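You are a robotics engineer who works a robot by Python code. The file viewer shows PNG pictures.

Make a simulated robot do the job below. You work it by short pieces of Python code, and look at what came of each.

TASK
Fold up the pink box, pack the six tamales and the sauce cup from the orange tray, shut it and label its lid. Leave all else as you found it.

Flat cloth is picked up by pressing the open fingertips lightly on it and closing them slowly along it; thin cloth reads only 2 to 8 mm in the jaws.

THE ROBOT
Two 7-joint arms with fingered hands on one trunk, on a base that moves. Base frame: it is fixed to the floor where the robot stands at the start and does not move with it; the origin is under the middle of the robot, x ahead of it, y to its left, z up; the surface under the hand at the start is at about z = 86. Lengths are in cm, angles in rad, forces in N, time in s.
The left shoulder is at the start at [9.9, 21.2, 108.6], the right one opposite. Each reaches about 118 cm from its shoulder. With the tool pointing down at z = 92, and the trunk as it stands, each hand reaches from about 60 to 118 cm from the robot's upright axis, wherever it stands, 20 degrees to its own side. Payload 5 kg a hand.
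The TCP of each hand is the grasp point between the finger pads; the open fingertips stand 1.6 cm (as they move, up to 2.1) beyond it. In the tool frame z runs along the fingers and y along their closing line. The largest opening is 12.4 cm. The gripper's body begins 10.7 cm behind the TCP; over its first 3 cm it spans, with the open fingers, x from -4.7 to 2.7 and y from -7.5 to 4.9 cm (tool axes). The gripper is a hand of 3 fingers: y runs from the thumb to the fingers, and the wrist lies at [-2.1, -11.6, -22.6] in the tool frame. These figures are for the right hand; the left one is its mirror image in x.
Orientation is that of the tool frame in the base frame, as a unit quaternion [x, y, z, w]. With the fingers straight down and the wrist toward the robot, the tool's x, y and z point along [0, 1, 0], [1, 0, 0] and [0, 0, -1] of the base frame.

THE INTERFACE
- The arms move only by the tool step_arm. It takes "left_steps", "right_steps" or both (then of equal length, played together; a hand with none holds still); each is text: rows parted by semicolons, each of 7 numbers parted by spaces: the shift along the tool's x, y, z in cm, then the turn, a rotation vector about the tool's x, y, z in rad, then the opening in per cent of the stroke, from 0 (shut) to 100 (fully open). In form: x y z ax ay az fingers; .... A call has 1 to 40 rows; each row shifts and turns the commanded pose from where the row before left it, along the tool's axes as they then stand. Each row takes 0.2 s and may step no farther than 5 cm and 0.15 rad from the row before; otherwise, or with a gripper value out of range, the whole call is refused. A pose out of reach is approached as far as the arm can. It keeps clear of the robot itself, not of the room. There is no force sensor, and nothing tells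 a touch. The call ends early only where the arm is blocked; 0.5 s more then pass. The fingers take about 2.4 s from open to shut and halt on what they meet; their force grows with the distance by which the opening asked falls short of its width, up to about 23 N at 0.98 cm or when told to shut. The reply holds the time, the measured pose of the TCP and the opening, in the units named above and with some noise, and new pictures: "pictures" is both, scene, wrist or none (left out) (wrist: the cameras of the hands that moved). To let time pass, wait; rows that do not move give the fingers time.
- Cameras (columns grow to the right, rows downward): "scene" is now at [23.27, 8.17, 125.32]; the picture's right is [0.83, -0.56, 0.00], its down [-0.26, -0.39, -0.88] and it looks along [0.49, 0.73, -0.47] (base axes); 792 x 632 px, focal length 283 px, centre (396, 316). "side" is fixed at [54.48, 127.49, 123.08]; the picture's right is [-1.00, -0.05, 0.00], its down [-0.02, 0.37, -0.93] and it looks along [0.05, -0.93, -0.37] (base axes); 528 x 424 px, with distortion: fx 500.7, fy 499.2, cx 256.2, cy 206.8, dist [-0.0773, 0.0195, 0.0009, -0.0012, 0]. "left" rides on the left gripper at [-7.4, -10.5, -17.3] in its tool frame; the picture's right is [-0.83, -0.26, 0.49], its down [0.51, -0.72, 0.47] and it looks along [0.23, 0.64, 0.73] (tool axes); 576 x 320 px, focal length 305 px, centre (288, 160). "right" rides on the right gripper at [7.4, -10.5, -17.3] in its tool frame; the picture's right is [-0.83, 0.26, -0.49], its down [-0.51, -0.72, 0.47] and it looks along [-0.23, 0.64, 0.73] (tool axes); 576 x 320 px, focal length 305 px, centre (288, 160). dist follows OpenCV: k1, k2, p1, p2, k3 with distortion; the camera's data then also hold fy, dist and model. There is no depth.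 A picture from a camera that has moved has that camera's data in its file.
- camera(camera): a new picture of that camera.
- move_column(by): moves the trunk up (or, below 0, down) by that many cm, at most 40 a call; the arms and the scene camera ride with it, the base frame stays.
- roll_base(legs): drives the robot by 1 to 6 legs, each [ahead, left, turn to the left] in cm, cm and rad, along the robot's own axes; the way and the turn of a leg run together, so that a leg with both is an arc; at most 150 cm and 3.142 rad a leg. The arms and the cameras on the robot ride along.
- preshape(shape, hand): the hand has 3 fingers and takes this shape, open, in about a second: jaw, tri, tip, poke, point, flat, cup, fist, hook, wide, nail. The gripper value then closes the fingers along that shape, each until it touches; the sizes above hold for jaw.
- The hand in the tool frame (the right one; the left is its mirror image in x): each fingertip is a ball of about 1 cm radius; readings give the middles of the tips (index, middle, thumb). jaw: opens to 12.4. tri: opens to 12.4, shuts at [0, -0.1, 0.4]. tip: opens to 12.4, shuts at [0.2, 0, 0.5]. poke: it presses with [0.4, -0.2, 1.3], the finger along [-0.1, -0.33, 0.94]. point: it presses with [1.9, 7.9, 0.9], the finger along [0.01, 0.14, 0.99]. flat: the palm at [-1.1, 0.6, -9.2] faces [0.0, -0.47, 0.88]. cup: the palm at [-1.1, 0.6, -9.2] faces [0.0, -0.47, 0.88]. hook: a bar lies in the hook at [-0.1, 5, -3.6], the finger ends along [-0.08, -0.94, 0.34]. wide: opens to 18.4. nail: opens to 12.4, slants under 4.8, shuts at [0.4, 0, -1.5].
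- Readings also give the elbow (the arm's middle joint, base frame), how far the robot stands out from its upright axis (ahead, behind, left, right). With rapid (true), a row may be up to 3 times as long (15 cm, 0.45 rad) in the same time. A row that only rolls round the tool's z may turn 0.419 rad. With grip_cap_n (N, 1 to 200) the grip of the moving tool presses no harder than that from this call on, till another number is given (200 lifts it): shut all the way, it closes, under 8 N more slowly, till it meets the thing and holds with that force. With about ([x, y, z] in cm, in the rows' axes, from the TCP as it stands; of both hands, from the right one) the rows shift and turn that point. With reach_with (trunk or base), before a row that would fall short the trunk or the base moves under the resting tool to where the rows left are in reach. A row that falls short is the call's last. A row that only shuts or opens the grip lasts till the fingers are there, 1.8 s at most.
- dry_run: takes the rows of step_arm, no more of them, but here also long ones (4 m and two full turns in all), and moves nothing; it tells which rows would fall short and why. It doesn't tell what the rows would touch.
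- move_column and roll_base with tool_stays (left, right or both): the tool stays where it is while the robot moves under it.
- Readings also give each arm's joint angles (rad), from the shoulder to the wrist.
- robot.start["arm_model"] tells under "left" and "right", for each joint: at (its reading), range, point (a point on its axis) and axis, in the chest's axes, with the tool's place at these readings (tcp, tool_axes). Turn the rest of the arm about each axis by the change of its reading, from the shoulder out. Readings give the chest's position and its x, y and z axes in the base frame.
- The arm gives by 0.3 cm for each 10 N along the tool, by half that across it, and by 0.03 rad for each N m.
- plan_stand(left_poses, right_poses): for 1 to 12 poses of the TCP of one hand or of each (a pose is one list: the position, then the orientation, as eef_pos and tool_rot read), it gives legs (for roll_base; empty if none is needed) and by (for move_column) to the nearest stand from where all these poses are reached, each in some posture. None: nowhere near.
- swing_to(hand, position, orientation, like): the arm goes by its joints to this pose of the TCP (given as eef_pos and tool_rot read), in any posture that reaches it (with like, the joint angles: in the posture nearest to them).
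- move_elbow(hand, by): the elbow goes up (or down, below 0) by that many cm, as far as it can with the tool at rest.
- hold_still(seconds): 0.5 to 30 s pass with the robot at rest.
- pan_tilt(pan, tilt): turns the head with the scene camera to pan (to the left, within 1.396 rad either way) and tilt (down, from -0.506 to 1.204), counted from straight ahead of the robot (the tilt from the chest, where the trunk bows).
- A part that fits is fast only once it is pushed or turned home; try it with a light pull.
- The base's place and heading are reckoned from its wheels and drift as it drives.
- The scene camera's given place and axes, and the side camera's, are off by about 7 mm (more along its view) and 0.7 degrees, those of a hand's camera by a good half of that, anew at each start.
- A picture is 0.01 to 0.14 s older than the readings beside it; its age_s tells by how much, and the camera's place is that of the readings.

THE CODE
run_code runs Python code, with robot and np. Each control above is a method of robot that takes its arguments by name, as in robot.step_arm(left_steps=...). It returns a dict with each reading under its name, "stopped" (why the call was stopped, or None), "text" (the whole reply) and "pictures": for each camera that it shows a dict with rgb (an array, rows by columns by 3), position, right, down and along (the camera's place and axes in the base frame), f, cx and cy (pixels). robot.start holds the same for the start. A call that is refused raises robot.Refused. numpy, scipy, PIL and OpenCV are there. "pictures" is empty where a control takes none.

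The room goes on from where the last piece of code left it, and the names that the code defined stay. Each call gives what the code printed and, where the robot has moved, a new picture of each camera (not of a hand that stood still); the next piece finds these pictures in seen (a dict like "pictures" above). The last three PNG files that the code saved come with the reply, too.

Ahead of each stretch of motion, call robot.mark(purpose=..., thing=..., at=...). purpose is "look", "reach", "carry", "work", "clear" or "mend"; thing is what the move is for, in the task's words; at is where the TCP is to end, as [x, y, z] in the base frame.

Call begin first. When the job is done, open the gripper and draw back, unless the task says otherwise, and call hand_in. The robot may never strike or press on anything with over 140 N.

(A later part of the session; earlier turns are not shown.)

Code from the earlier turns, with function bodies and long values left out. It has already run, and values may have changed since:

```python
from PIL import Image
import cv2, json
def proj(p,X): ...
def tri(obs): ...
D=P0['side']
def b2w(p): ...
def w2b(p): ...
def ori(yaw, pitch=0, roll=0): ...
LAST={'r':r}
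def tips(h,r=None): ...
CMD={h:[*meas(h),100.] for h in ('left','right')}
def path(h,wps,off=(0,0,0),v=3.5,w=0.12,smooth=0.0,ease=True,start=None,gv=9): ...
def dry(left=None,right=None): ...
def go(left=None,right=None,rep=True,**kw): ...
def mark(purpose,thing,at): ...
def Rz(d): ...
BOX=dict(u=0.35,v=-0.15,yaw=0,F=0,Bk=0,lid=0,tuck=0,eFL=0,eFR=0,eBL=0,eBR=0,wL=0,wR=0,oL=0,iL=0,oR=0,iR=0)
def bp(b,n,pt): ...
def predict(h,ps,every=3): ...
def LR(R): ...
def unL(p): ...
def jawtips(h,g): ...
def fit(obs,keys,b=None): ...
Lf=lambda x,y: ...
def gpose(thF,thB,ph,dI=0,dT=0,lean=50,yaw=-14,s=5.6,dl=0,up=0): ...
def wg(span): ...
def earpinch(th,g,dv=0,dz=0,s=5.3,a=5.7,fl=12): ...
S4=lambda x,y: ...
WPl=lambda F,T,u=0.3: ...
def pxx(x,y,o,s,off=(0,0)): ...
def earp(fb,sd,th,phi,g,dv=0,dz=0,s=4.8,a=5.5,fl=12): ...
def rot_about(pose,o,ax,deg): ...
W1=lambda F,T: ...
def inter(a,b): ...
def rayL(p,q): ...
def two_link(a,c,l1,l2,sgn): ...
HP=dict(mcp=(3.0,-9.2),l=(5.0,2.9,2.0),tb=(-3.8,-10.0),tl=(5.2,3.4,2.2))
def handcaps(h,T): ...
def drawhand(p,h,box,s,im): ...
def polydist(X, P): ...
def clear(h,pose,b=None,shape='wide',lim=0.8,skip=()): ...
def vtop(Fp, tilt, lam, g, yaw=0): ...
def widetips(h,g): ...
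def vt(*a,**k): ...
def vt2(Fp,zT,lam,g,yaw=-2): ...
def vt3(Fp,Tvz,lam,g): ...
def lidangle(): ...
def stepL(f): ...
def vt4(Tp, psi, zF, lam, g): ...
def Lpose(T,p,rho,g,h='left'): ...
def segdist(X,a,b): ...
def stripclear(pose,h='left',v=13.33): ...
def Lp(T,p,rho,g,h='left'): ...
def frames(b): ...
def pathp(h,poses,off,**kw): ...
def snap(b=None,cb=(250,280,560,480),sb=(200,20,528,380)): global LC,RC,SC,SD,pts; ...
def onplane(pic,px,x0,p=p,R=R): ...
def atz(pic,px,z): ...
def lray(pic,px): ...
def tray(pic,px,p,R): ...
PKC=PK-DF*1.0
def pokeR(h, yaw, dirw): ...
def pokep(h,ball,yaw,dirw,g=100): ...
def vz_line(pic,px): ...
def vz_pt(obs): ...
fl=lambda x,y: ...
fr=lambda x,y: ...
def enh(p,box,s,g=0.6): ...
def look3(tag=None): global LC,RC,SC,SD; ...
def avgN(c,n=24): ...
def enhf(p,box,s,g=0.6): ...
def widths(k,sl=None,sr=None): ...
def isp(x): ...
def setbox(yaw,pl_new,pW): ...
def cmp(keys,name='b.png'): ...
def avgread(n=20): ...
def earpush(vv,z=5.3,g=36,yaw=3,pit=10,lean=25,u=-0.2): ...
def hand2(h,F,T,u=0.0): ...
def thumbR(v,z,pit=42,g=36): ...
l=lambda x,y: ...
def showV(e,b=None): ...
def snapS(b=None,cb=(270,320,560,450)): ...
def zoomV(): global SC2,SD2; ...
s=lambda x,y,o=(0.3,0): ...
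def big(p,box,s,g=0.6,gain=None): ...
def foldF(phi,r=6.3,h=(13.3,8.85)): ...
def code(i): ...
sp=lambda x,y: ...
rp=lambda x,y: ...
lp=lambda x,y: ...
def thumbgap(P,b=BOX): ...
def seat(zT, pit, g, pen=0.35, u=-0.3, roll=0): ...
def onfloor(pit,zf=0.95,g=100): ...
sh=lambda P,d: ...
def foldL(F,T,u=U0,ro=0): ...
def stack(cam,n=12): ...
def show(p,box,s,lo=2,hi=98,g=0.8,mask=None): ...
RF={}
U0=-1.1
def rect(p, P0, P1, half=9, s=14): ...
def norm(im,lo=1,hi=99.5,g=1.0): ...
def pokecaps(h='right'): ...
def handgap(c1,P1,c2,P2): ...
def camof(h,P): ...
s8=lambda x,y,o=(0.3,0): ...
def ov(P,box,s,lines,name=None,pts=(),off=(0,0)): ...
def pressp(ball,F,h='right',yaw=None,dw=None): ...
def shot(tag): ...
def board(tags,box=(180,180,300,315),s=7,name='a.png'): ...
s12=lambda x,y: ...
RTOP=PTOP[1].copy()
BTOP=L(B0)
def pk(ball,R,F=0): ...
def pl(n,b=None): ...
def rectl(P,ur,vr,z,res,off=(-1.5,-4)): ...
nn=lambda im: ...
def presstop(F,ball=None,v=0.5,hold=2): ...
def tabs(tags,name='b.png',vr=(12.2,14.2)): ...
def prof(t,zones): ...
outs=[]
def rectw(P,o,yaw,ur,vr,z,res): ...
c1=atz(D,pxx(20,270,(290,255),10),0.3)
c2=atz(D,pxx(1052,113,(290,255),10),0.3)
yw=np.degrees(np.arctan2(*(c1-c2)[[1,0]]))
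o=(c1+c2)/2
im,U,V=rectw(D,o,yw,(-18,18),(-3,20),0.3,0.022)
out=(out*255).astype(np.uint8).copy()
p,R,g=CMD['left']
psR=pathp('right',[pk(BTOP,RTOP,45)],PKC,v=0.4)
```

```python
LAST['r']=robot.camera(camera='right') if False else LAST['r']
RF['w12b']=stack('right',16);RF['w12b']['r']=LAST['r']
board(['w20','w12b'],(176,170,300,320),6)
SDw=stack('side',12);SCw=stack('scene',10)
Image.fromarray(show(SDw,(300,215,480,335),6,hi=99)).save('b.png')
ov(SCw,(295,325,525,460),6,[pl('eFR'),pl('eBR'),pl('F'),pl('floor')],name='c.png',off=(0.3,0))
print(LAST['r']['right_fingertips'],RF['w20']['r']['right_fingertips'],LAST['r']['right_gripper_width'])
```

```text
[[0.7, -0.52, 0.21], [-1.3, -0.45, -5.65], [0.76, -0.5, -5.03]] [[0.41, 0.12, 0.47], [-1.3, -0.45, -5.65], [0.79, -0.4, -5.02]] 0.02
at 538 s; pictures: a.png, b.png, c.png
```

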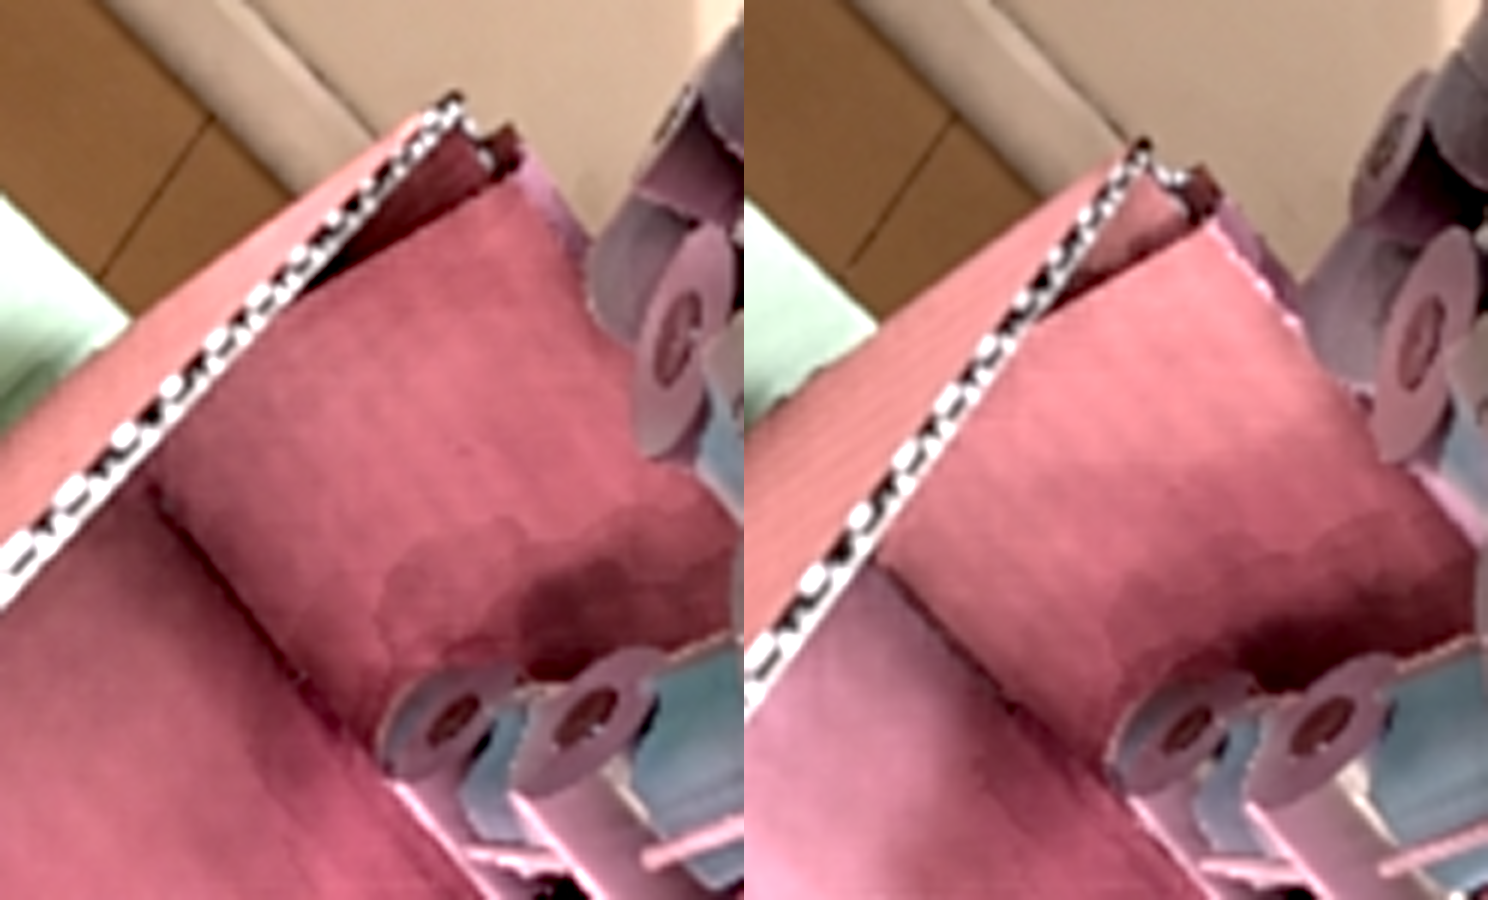

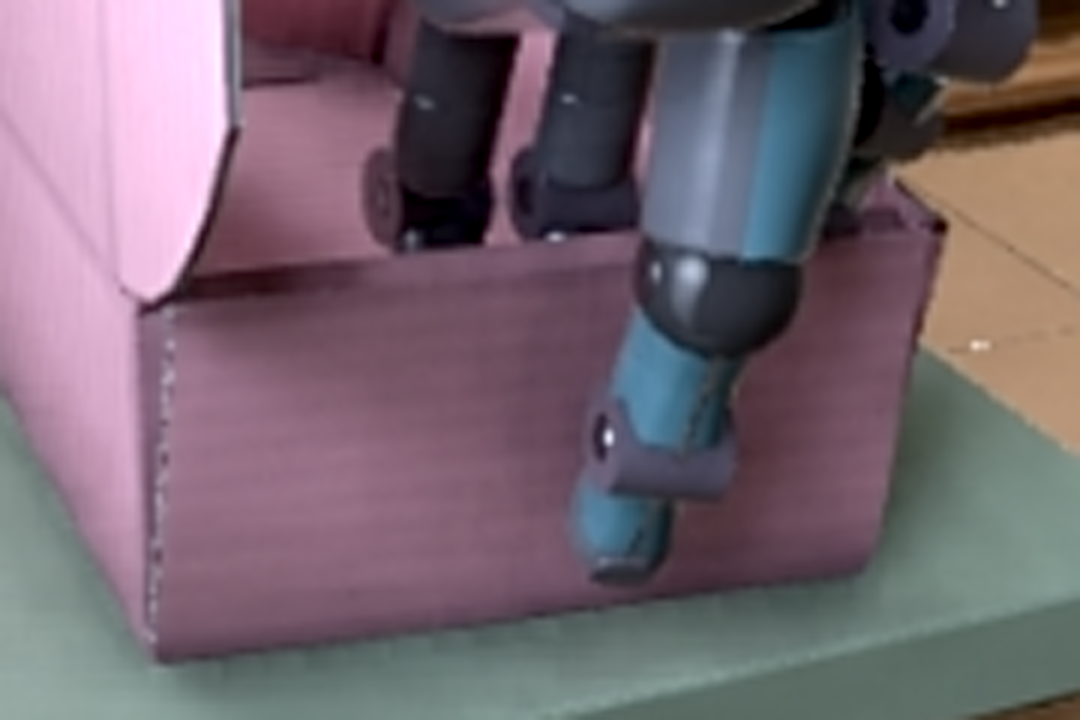

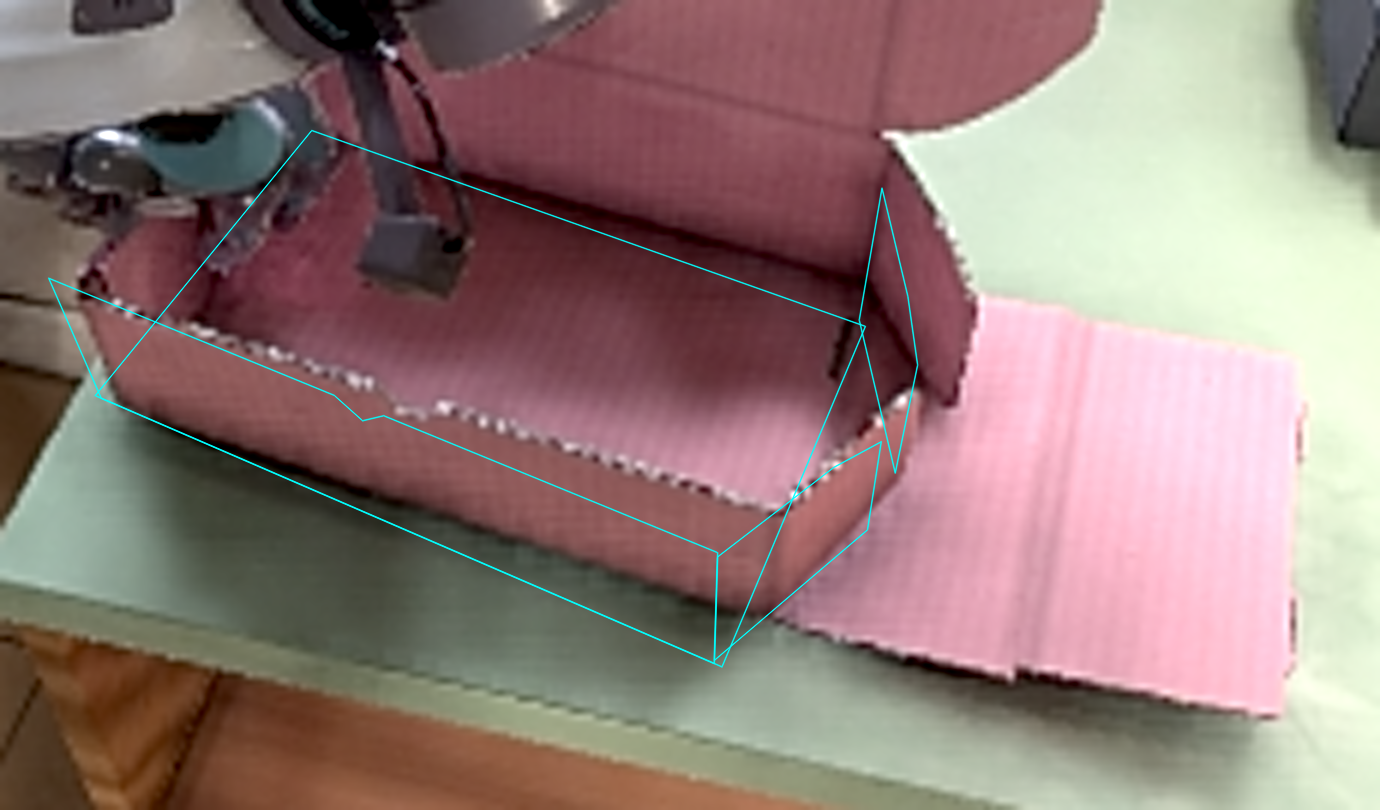

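```python
ps=pathp('right',[pk(BTOP+[0,0,1.2],RTOP,0)],PKC,v=0.35)
mark('clear','pink box left wall top',ps[-1][0]);go(right=ps+[ps[-1]]*2,rep=False);shot('x0')
board(['w12b','x0'],(176,170,300,320),6)
SDx=stack('side',12);SCx=stack('scene',10)
Image.fromarray(show(SDx,(300,215,480,335),6,hi=99)).save('b.png')
Image.fromarray(show(SCx,(295,325,525,460),6,hi=99)).save('c.png')
print(LAST['r']['right_fingertips'])
```

```text
x0 R ball [-6.09 12.66 10.64] err [-0.02 -0.17  0.05] L [[-1.79, 11.74, 3.39], [0.56, 11.85, 3.38], [-1.28, 15.58, 3.71]] 1.89 Lerr [ 0.27  0.17 -0.14]
[[0.43, 0.01, 0.48], [-1.3, -0.45, -5.65], [0.76, -0.5, -5.03]]
at 540 s; pictures: scene, right, side, a.png, b.png, c.png
```

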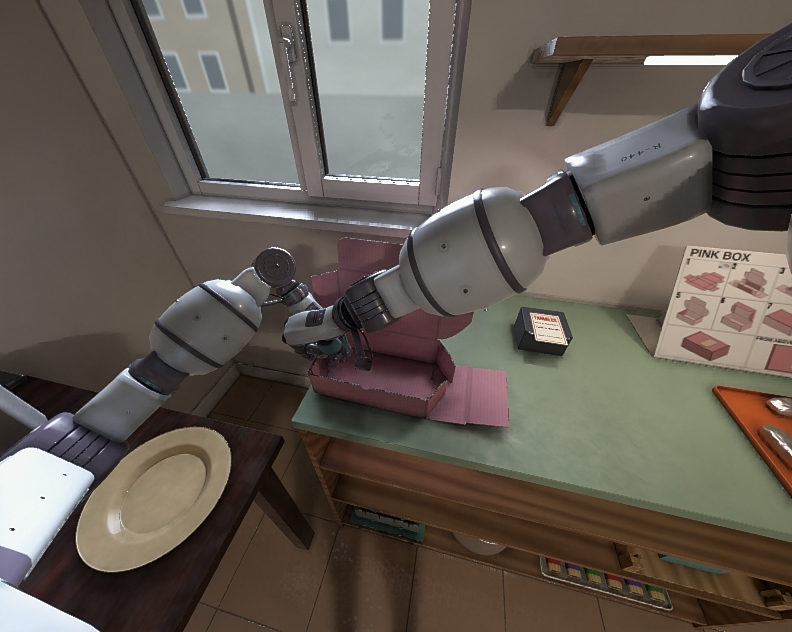

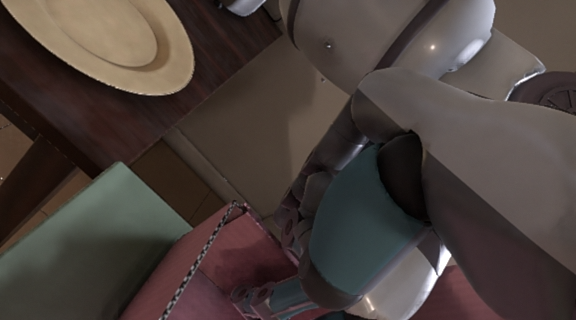

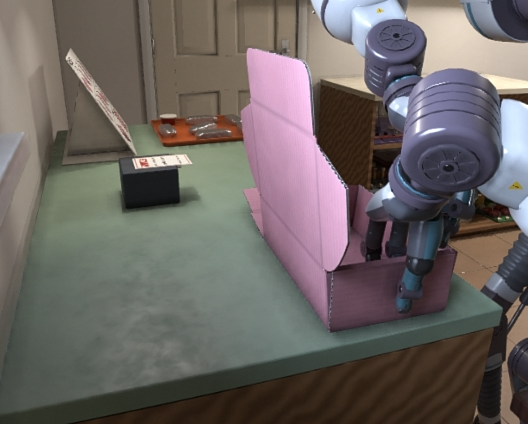

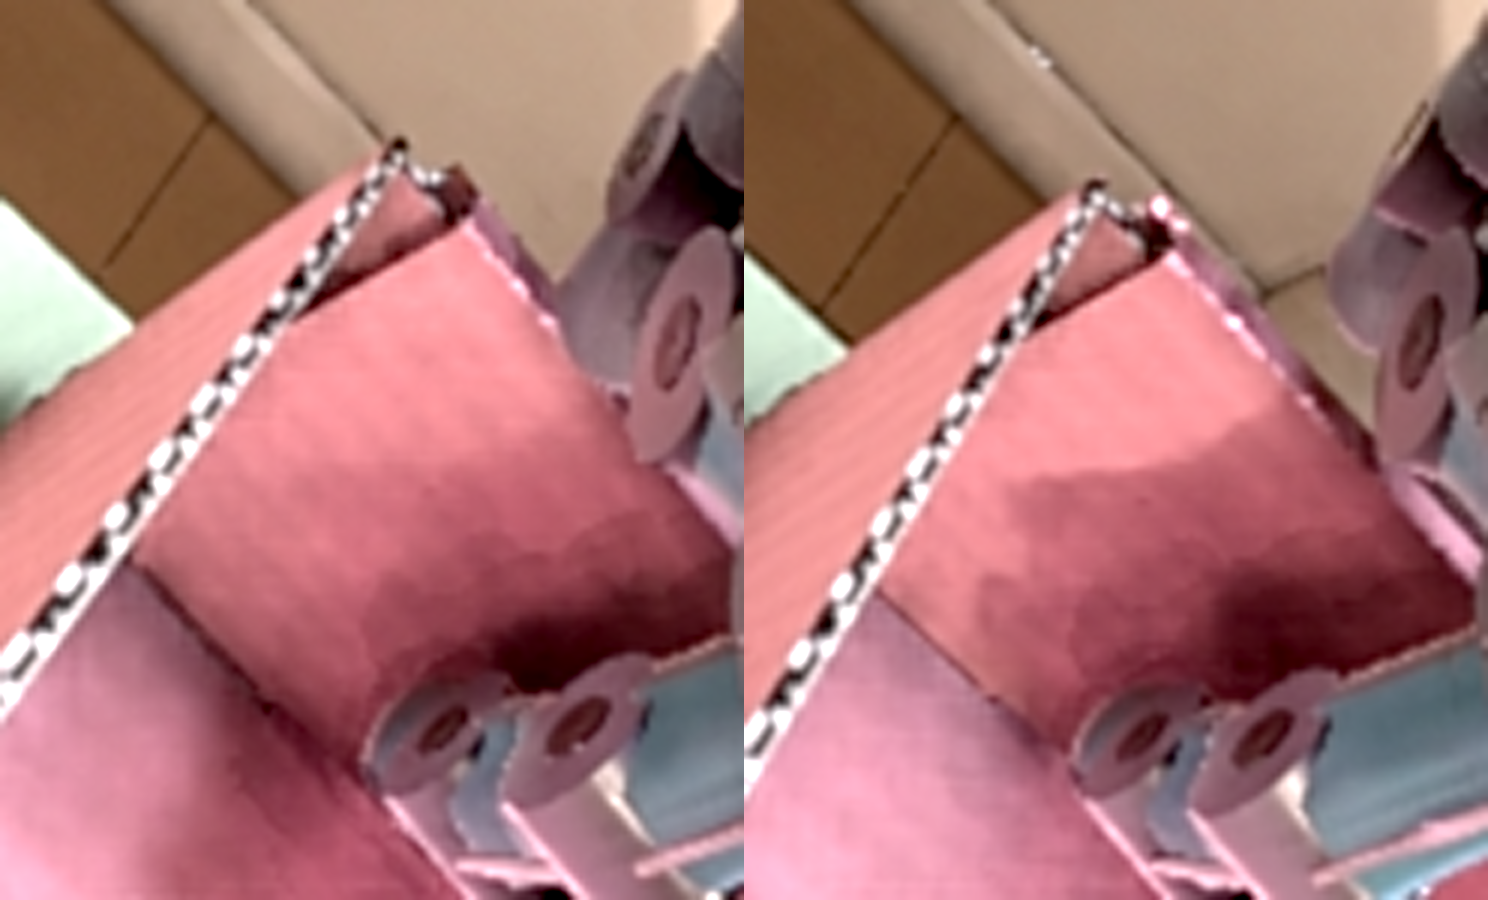

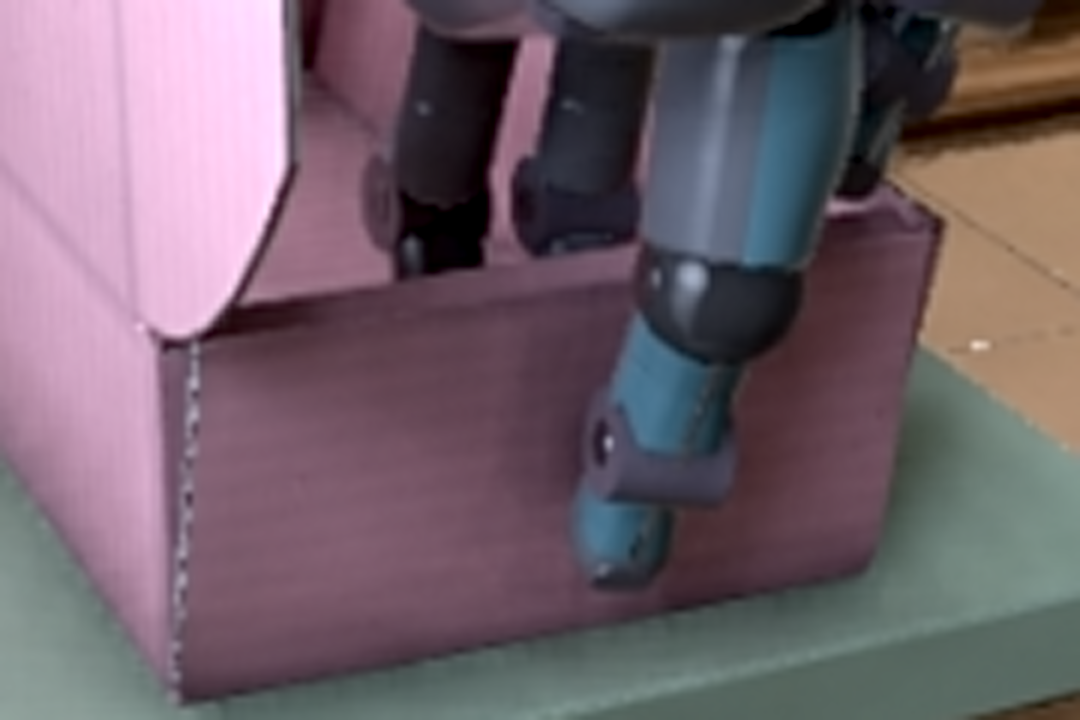

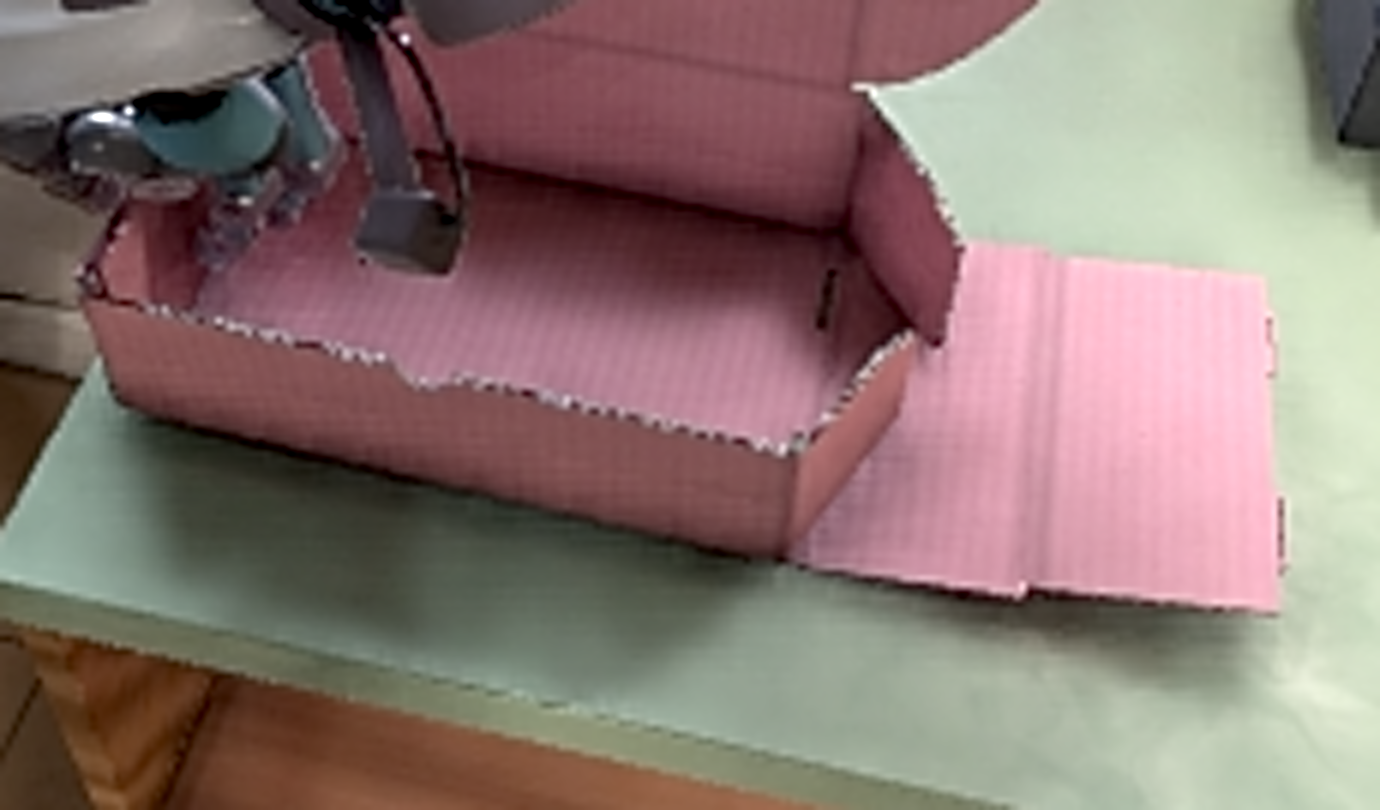

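```python
o=(295,325);f=lambda x,y,off=(0.3,0):pxx(x,y,o,6,off)
obs=[(SCx,('F',(-8.3,-13.45)),f(790,448)),(SCx,('floor',(-8.3,-13.75,-0.1)),f(783,559)),(SCx,('floor',(-8.3,13.75,-0.1)),f(120,403,(1.2,0.3))),
     (SCx,('F',(-8.3,13.45)),f(86,290,(1.2,0.3))),(SCx,('Bk',(8.3,-13.45)),f(866,90)),(SCx,('floor',(8.1,-13.5,0.15)),f(845,234)),
     (SCx,('eFR',(-6.6,-7.7)),f(912,335)),(SCx,('eBR',(6.6,-7.7)),f(962,245)),(SCx,('eBR',(0.25,-7.7)),f(942,348)),
     (SCx,('oR',(-8.2,-8.3)),f(1022,597)),(SCx,('oR',(8.2,-8.3)),f(1048,247)),(SCx,('iR',(-7.6,-8.15)),f(1281,610)),(SCx,('iR',(7.6,-8.15)),f(1264,277))]
b1=dict(BOX);b1.update(fit(obs,['u','v','yaw','eFR','eBR','oR','F','Bk']))
BOX.update({k:b1[k] for k in ('u','v','yaw','eFR','eBR','oR')})
ov(SCx,(295,325,525,460),6,[pl(n) for n in ('eFR','eBR','F','floor','oR','iR','Bk')],name='c.png',off=(0.3,0))
ov(SDx,(220,30,480,345),4,[pl(n) for n in ('oL','F','floor','lid','tuck','wL','Bk')],name='b.png')
print([unL(x).round(2) for x in tips('left')])
print(HP,U0)
```

```text
{'u': 0.5, 'v': 12.2, 'yaw': -0.7, 'eFR': 62.5, 'eBR': 51.2, 'oR': 10.3, 'F': 84.8, 'Bk': 85.7} res 1.4
[array([-2.27, 11.77,  3.39]), array([ 0.07, 11.48,  3.38]), array([-1.11, 15.46,  3.71])]
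{'mcp': (4.6, -8.8), 'l': (5.6, 3.0, 2.2), 'tb': (-3.8, -10.0), 'tl': (5.2, 3.4, 2.2)} -1.1
at 540 s; pictures: c.png, b.png
```

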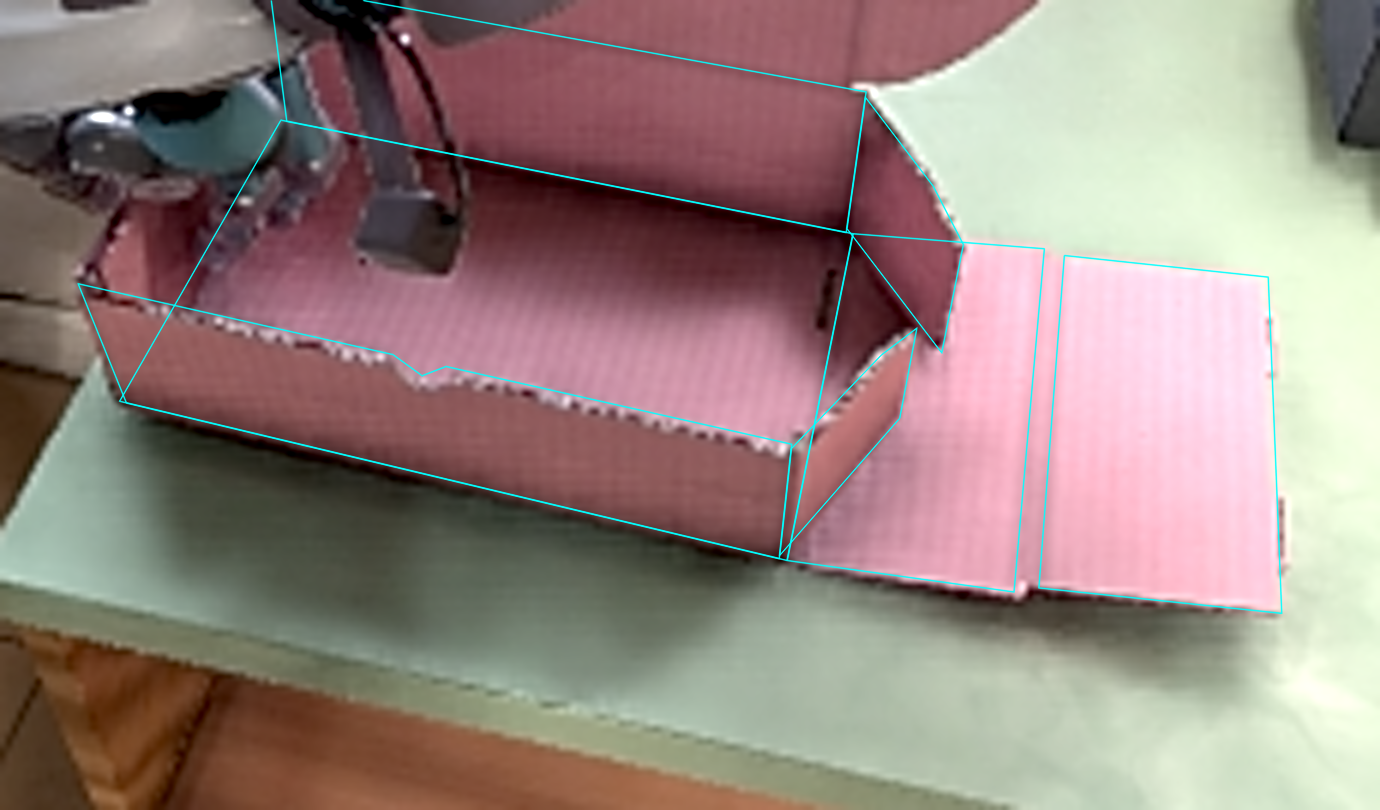

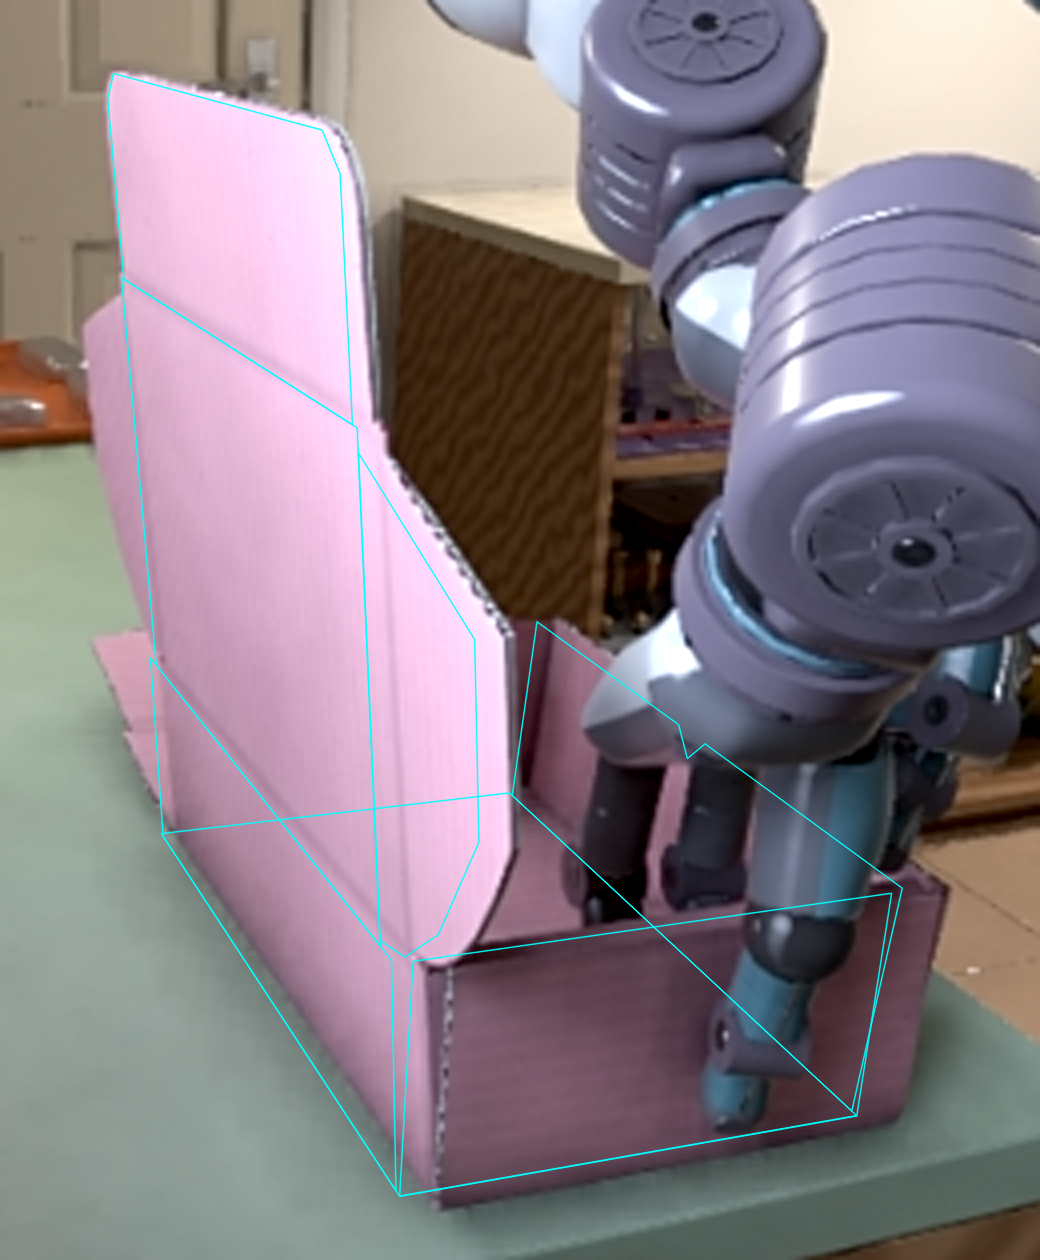

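```python
import linecache
BOX.update(F=86,Bk=86)
def sh(P,d): return [P[0]+LR(np.eye(3))@np.array(d,float),P[1],P[2]]
def gg(P,g): return [P[0],P[1],g]
def ltips(h,P): return [unL(P[0]+P[1]@t).round(1).tolist() for t in jawtips(h,P[2])]
LA=hand2('left',(-20.1,2.9),(-6.0,1.9),u=0.3)
p,R,g=CMD['left']
wL=[[p+[0,0,0.8],R,26],[p+[0,0,7.5],R,34],gg(sh(LA,(0,9,10.5)),70),sh(LA,(0,0,8.5)),LA]
psL=path('left',wL,v=3.0,smooth=0.7,gv=9)
RA=thumbR(-33.3,1.7,pit=42,g=36)
R1=[RA[0]+np.array([-1,3,11]),LR(ori(95,25)),100]
p,R,g=CMD['right']
psR=path('right',[[p+[-0.5,-2,3],R,100],[p+[1,-16,4.5],R,100],R1],v=3.6,smooth=0.8)
print(len(psL),len(psR),LA[2],ltips('left',LA),ltips('right',RA))
dry(left=psL,right=psR);predict('left',psL,4);predict('right',psR+[RA],4)
print([handgap(pokecaps(),psR[min(i,len(psR)-1)],handcaps('left',jawtips('left',psL[i][2])),psL[i]) for i in range(len(psL))])
for P in psL[::2]: print(clear('left',P,BOX,shape='jaw',lim=0.6),end=' ')
print();print(clear('right',RA,BOX,shape='jaw',lim=1.5),clear('right',R1,BOX,shape='jaw',lim=3))
```

```text
18 15 97.84891474098971 [[-0.9, -20.1, 2.9], [1.5, -20.1, 2.9], [-0.1, -6.0, 1.9]] [[-0.8, -28.4, 6.0], [1.5, -28.4, 6.0], [-0.0, -33.3, 1.7]]
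left 18 left hand would fall short: row 13, 14, 15, 16, 17, 18 (row 13: the arm would meet the other arm; short by 1.9 cm and 0.0 rad; the last pose is in reach with the trunk moved by 5.0 cm; with reach_with the robot looks for a place from which the rows are in reach)
left fingertips at the last pose, as now bent (base frame): [[49.7, 45.2, 88.6], [52.0, 45.9, 88.6], [49.2, 49.1, 88.5]]
right 15 every row is in reach
right fingertips at the last pose, as now bent (base frame): [[53.1, 32.4, 100.9], [55.8, 30.3, 106.2], [53.8, 29.7, 105.6]]
0 [-0.9 25.5  4.3] [ 0.9   0.82 -0.35  1.76  1.53 -1.69 -1.14] e 0.00 m 0.31 bulb,elb,wr [-10.  41.  23.] [-38.  50.  15.] [ 2. 36. 27.]
4 [-0.8 24.1 11.2] [ 0.99  0.82 -0.34  1.81  1.59 -1.76 -1.03] e 0.00 m 0.25 bulb,elb,wr [-9. 40. 28.] [-35.  50.  16.] [ 2. 35. 34.]
8 [-0.  13.3 12.8] [ 1.04  0.68 -0.4   1.87  1.53 -1.69 -0.83] e 0.00 m 0.31 bulb,elb,wr [-7. 32. 28.] [-31.  45.  14.] [ 3. 26. 35.]
12 [ 0.3  2.1 12. ] [ 1.08  0.53 -0.5   1.88  1.41 -1.62 -0.69] e 0.00 m 0.38 bulb,elb,wr [-6. 23. 26.] [-28.  38.  11.] [ 3. 15. 34.]
16 [ 0.2 -0.9  3.9] [ 0.99  0.5  -0.57  1.83  1.31 -1.53 -0.77] e 0.00 m 0.48 bulb,elb,wr [-7. 20. 19.] [-30.  37.   8.] [ 3. 12. 26.]
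17 [ 0.2 -0.9  2.9] [ 0.98  0.5  -0.57  1.83  1.31 -1.52 -0.78] e 0.00 m 0.49 bulb,elb,wr [-7. 20. 19.] [-31.  37.   8.] [ 3. 12. 25.]
0 [-5.5 25.  11.9] [ 2.33  0.07 -2.2   1.83  0.57 -0.08  0.92] e 0.00 m 0.36 bulb,elb,wr [-7. -3. 40.] [-11. -27.  57.] [-7.  9. 31.]
4 [-4.9 14.  15.2] [ 2.44  0.27 -2.28  1.98  0.54 -0.    0.89] e 0.00 m 0.29 bulb,elb,wr [ -8. -13.  43.] [-14. -37.  61.] [-7. -3. 35.]
8 [-3.2  0.7 15.5] [ 2.5   0.5  -2.45  2.01  0.49  0.28  0.88] e 0.00 m 0.11 bulb,elb,wr [ -7. -27.  43.] [-18. -48.  62.] [ -3. -17.  34.]
12 [ -1.4 -12.5  15.3] [ 2.51  0.71 -2.57  1.89  0.3   0.63  1.04] e 0.00 m 0.00 bulb,elb,wr [ -5. -40.  40.] [-23. -56.  59.] [  2. -32.  32.]
15 [  0.1 -19.    4.3] [ 2.08  0.88 -2.39  1.66  0.43  0.9   0.75] e 0.00 m 0.17 bulb,elb,wr [ -6. -50.  23.] [-24. -62.  43.] [  2. -43.  13.]
[(0.96, 'f1/palm'), (1.06, 'f1/palm'), (0.68, 'f1/palm'), (0.94, 'f1/f0'), (1.34, 'f1/f0'), (1.78, 'f1/f0'), (1.95, 'f1/f0'), (2.04, 'f1/f0'), (2.09, 'f1/f0'), (2.11, 'f1/f0'), (2.29, 'f1/f0'), (2.71, 'f1/f0'), (3.44, 'f1/f0'), (4.16, 'f1/f0'), (5.01, 'f0/f0'), (5.86, 'f0/f0'), (7.02, 'f0/f0'), (7.7, 'f0/f0')]
{'f0-iL': 0.38, 'th2-oL': 0.57} {} {} {} {} {} {} {} {} 
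{'th2-table': 0.74} {}
at 540 s; pictures: scene, side
```

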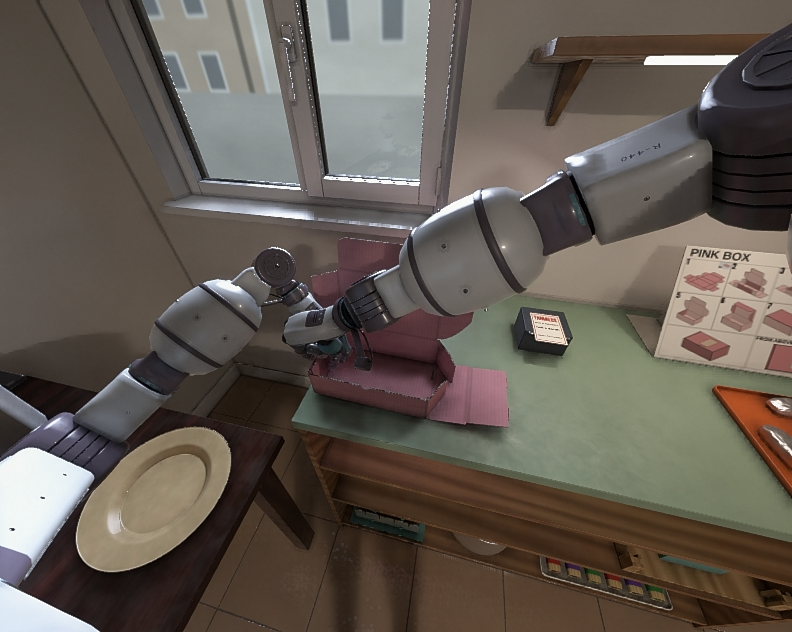

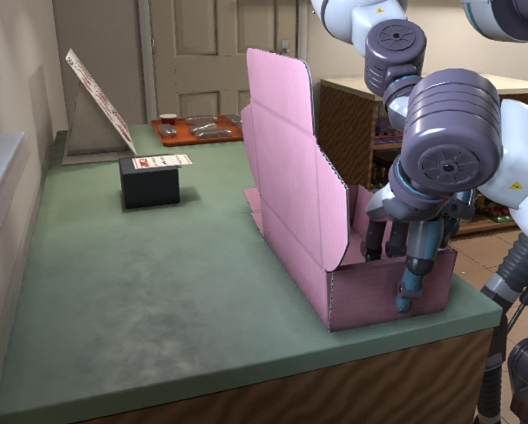

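```python
psL=path('left',wL[:4],v=3.0,smooth=0.7,gv=9)
n0=4
A=[CMD['left']]*n0+psL
mark('reach','pink box right flap and ears',LA[0])
go(left=A,right=psR)
LAST['r']=robot.preshape(shape='jaw',hand='right');CMD['right'][2]=100
SCa=stack('scene',10);SDa=stack('side',10);LCa=stack('left',8);RCa=stack('right',8)
ov(SCa,(295,325,525,460),6,[pl(n) for n in ('eFR','eBR','F','floor','oR','iR','Bk')],name='c.png',off=(0.3,0),pts=[unL(t) for t in tips('left')])
Image.fromarray(np.vstack([show(x,(0,0,576,320),2,hi=99) for x in (LCa,RCa)])).save('b.png')
```

```text
left tcp [ 0.24 -0.88 11.49] err [0.01 0.02 0.14] rot err [-0.26 -0.12  0.04] w 11.63 elbow [-28.  37.  11.] q [ 1.08  0.5  -0.54  1.88  1.37 -1.6  -0.67]
   tips [[-0.71, -7.87, 11.56], [1.74, -7.96, 11.56], [0.32, 6.2, 10.81]]
right tcp [ -0.89 -15.95  15.41] err [0.06 0.02 0.16] rot err [ 0.13  0.07 -0.09] w 0.02 elbow [-26. -61.  54.] q [ 2.39  0.85 -2.41  1.84  0.04  0.71  1.26]
   tips [[-1.33, -15.77, 14.98], [0.62, -18.66, 20.33], [-1.45, -18.59, 19.75]]
at 546 s; pictures: scene, right, left, side, c.png, b.png
```

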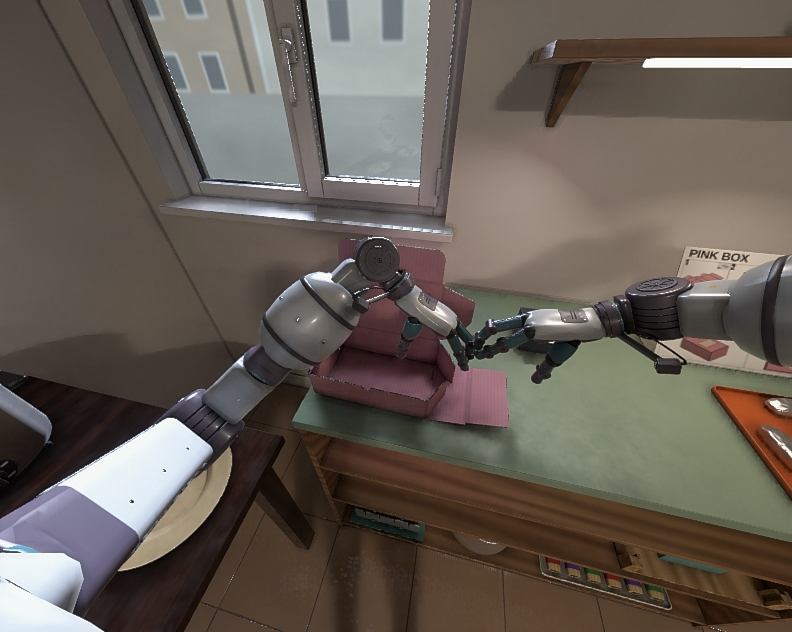

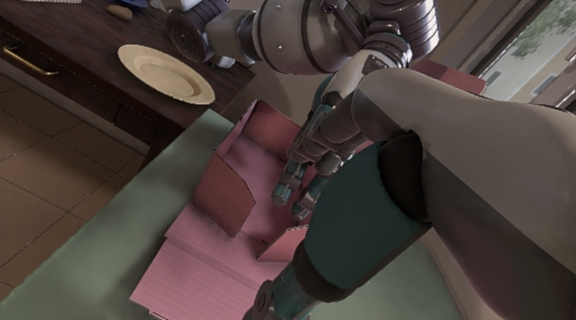

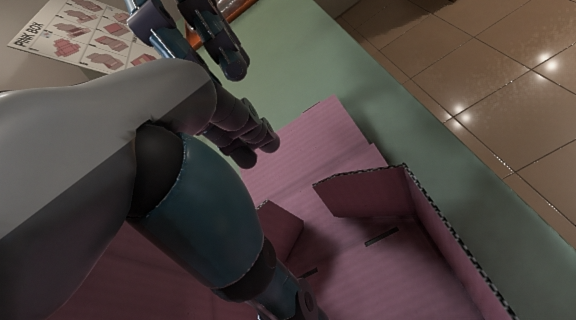

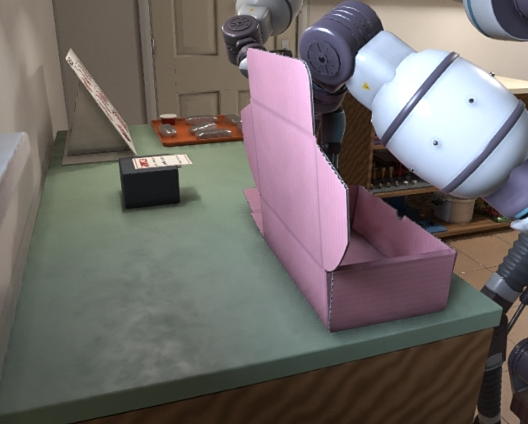

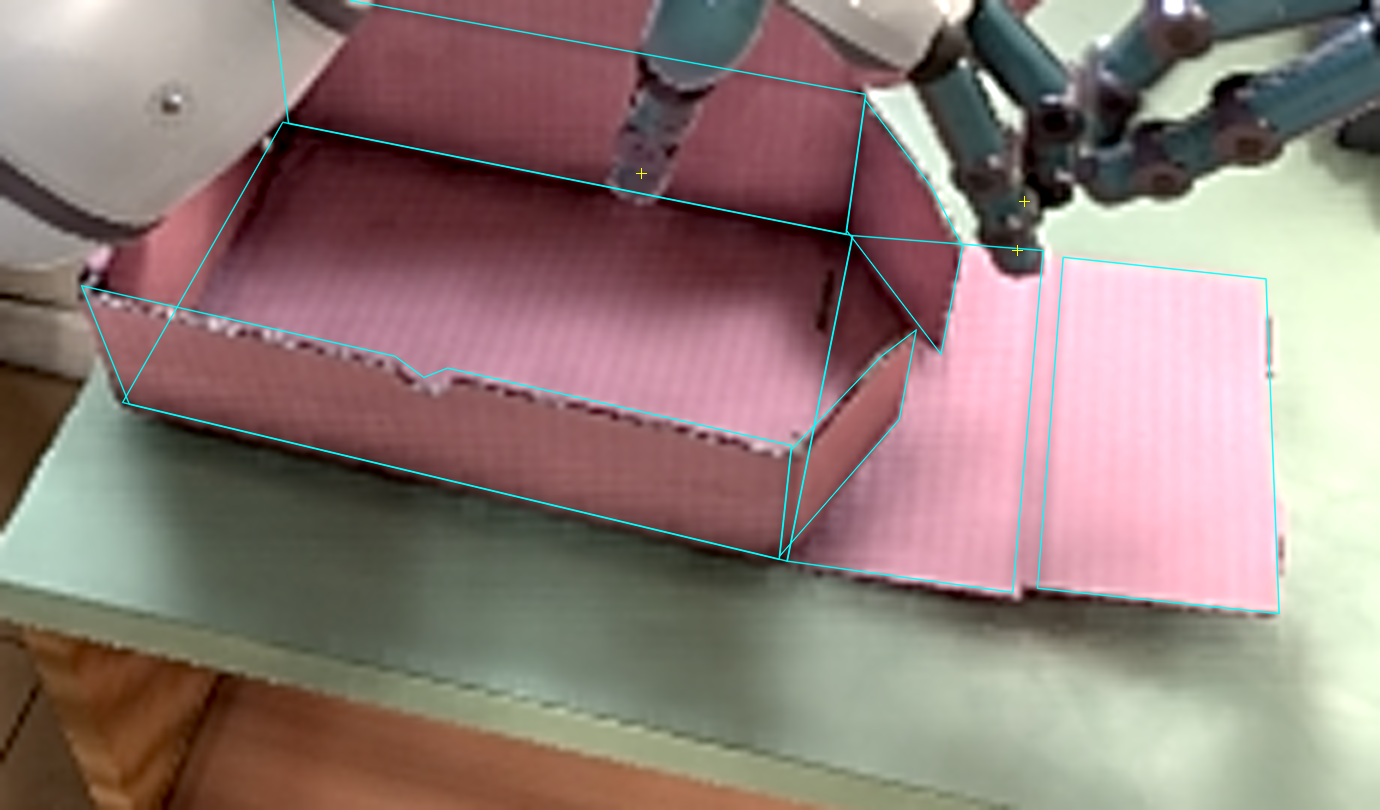

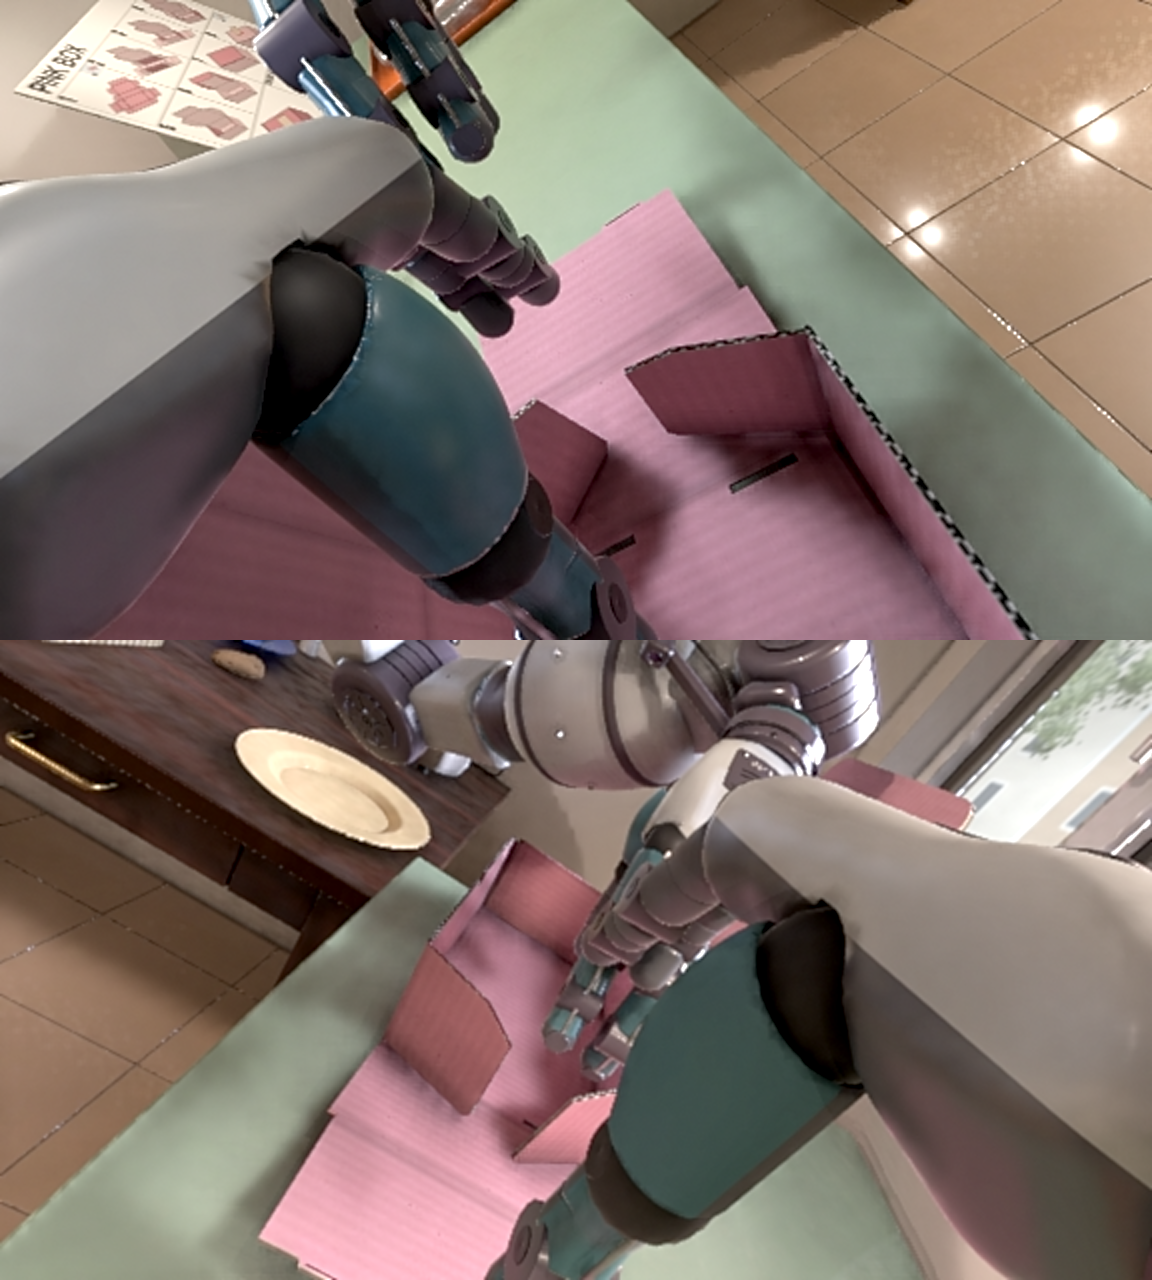

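```python
lp=lambda x,y,s=2,o=(0,0):pxx(x,y,o,s,(-9,-10));rp=lambda x,y,s=2,o=(0,0):pxx(x,y,o,s,(-1.5,-4));sp6=lambda x,y:pxx(x,y,(295,325),6,(0.3,0))
def T3(*obs):
    X,e=tri([(p,*q) for p,q in obs]);return unL(w2b(X)).round(2),np.round(e,2)
print('F top',T3((LCa,lp(626,371)),(RCa,rp(511,403)),(SCa,sp6(912,335))),T3((LCa,lp(626,371)),(RCa,rp(511,403))))
print('F bot',T3((LCa,lp(672,432)),(RCa,rp(468,473))))
print('B top',T3((LCa,lp(537,401)),(RCa,rp(571,460)),(SCa,sp6(962,245))),T3((LCa,lp(537,401)),(RCa,rp(571,460))))
print('B bot',T3((LCa,lp(607,443)),(RCa,rp(514,520)),(SCa,sp6(942,348))))
print('corner',T3((LCa,lp(808,329)),(RCa,rp(431,303)),(SCa,sp6(790,448))),unL(bp(BOX,'F',(-8.3,-13.45))).round(2))
print('flap',T3((LCa,lp(670,190)),(RCa,rp(261,598)),(SCa,sp6(1281,610))),unL(bp(BOX,'iR',(-7.6,-8.15))).round(2))
print('Lfingers',T3((LCa,lp(540,284)),(RCa,rp(562,394)),(SCa,sp6(1017,250))),[unL(t).round(2) for t in tips('left')])
for P,h,off in ((LCa,'left',(-9,-10)),(RCa,'right',(-1.5,-4))):
    print(h,[((proj(P,b2w(t))+off)*2).round(0).tolist() for t in list(tips('left'))+list(tips('right'))])
```

```text
F top (array([ -2.02, -16.76,   7.22]), array([0.2 , 0.3 , 0.18])) (array([ -1.98, -16.62,   7.28]), array([0.23, 0.23]))
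F bot (array([ -1.48, -16.47,   1.29]), array([0.26, 0.26]))
B top (array([  2.57, -18.06,   7.05]), array([0.34, 0.13, 0.27])) (array([  2.52, -17.87,   6.96]), array([0.19, 0.19]))
B bot (array([  2.13, -18.02,   1.18]), array([0.48, 0.35, 0.27]))
corner (array([ -8.88, -13.48,   8.32]), array([0.29, 0.26, 0.06])) [ -8.78 -13.45   8.43]
flap (array([ -7.49, -30.41,   3.02]), array([0.48, 0.33, 0.49])) [ -7.6  -30.77   3.24]
Lfingers (array([ -0.81, -19.91,  11.37]), array([0.35, 0.27, 0.13])) [array([ -0.9 , -20.04,  11.55]), array([  1.55, -20.09,  11.55]), array([-0.06, -5.95, 10.8 ])]
left [[530.0, 278.0], [483.0, 306.0], [618.0, 649.0], [461.0, 132.0], [412.0, 168.0], [471.0, 113.0]]
right [[556.0, 391.0], [597.0, 418.0], [585.0, 300.0], [602.0, 299.0], [648.0, 330.0], [518.0, 651.0]]
at 546 s; pictures: none, as the robot has not moved
```

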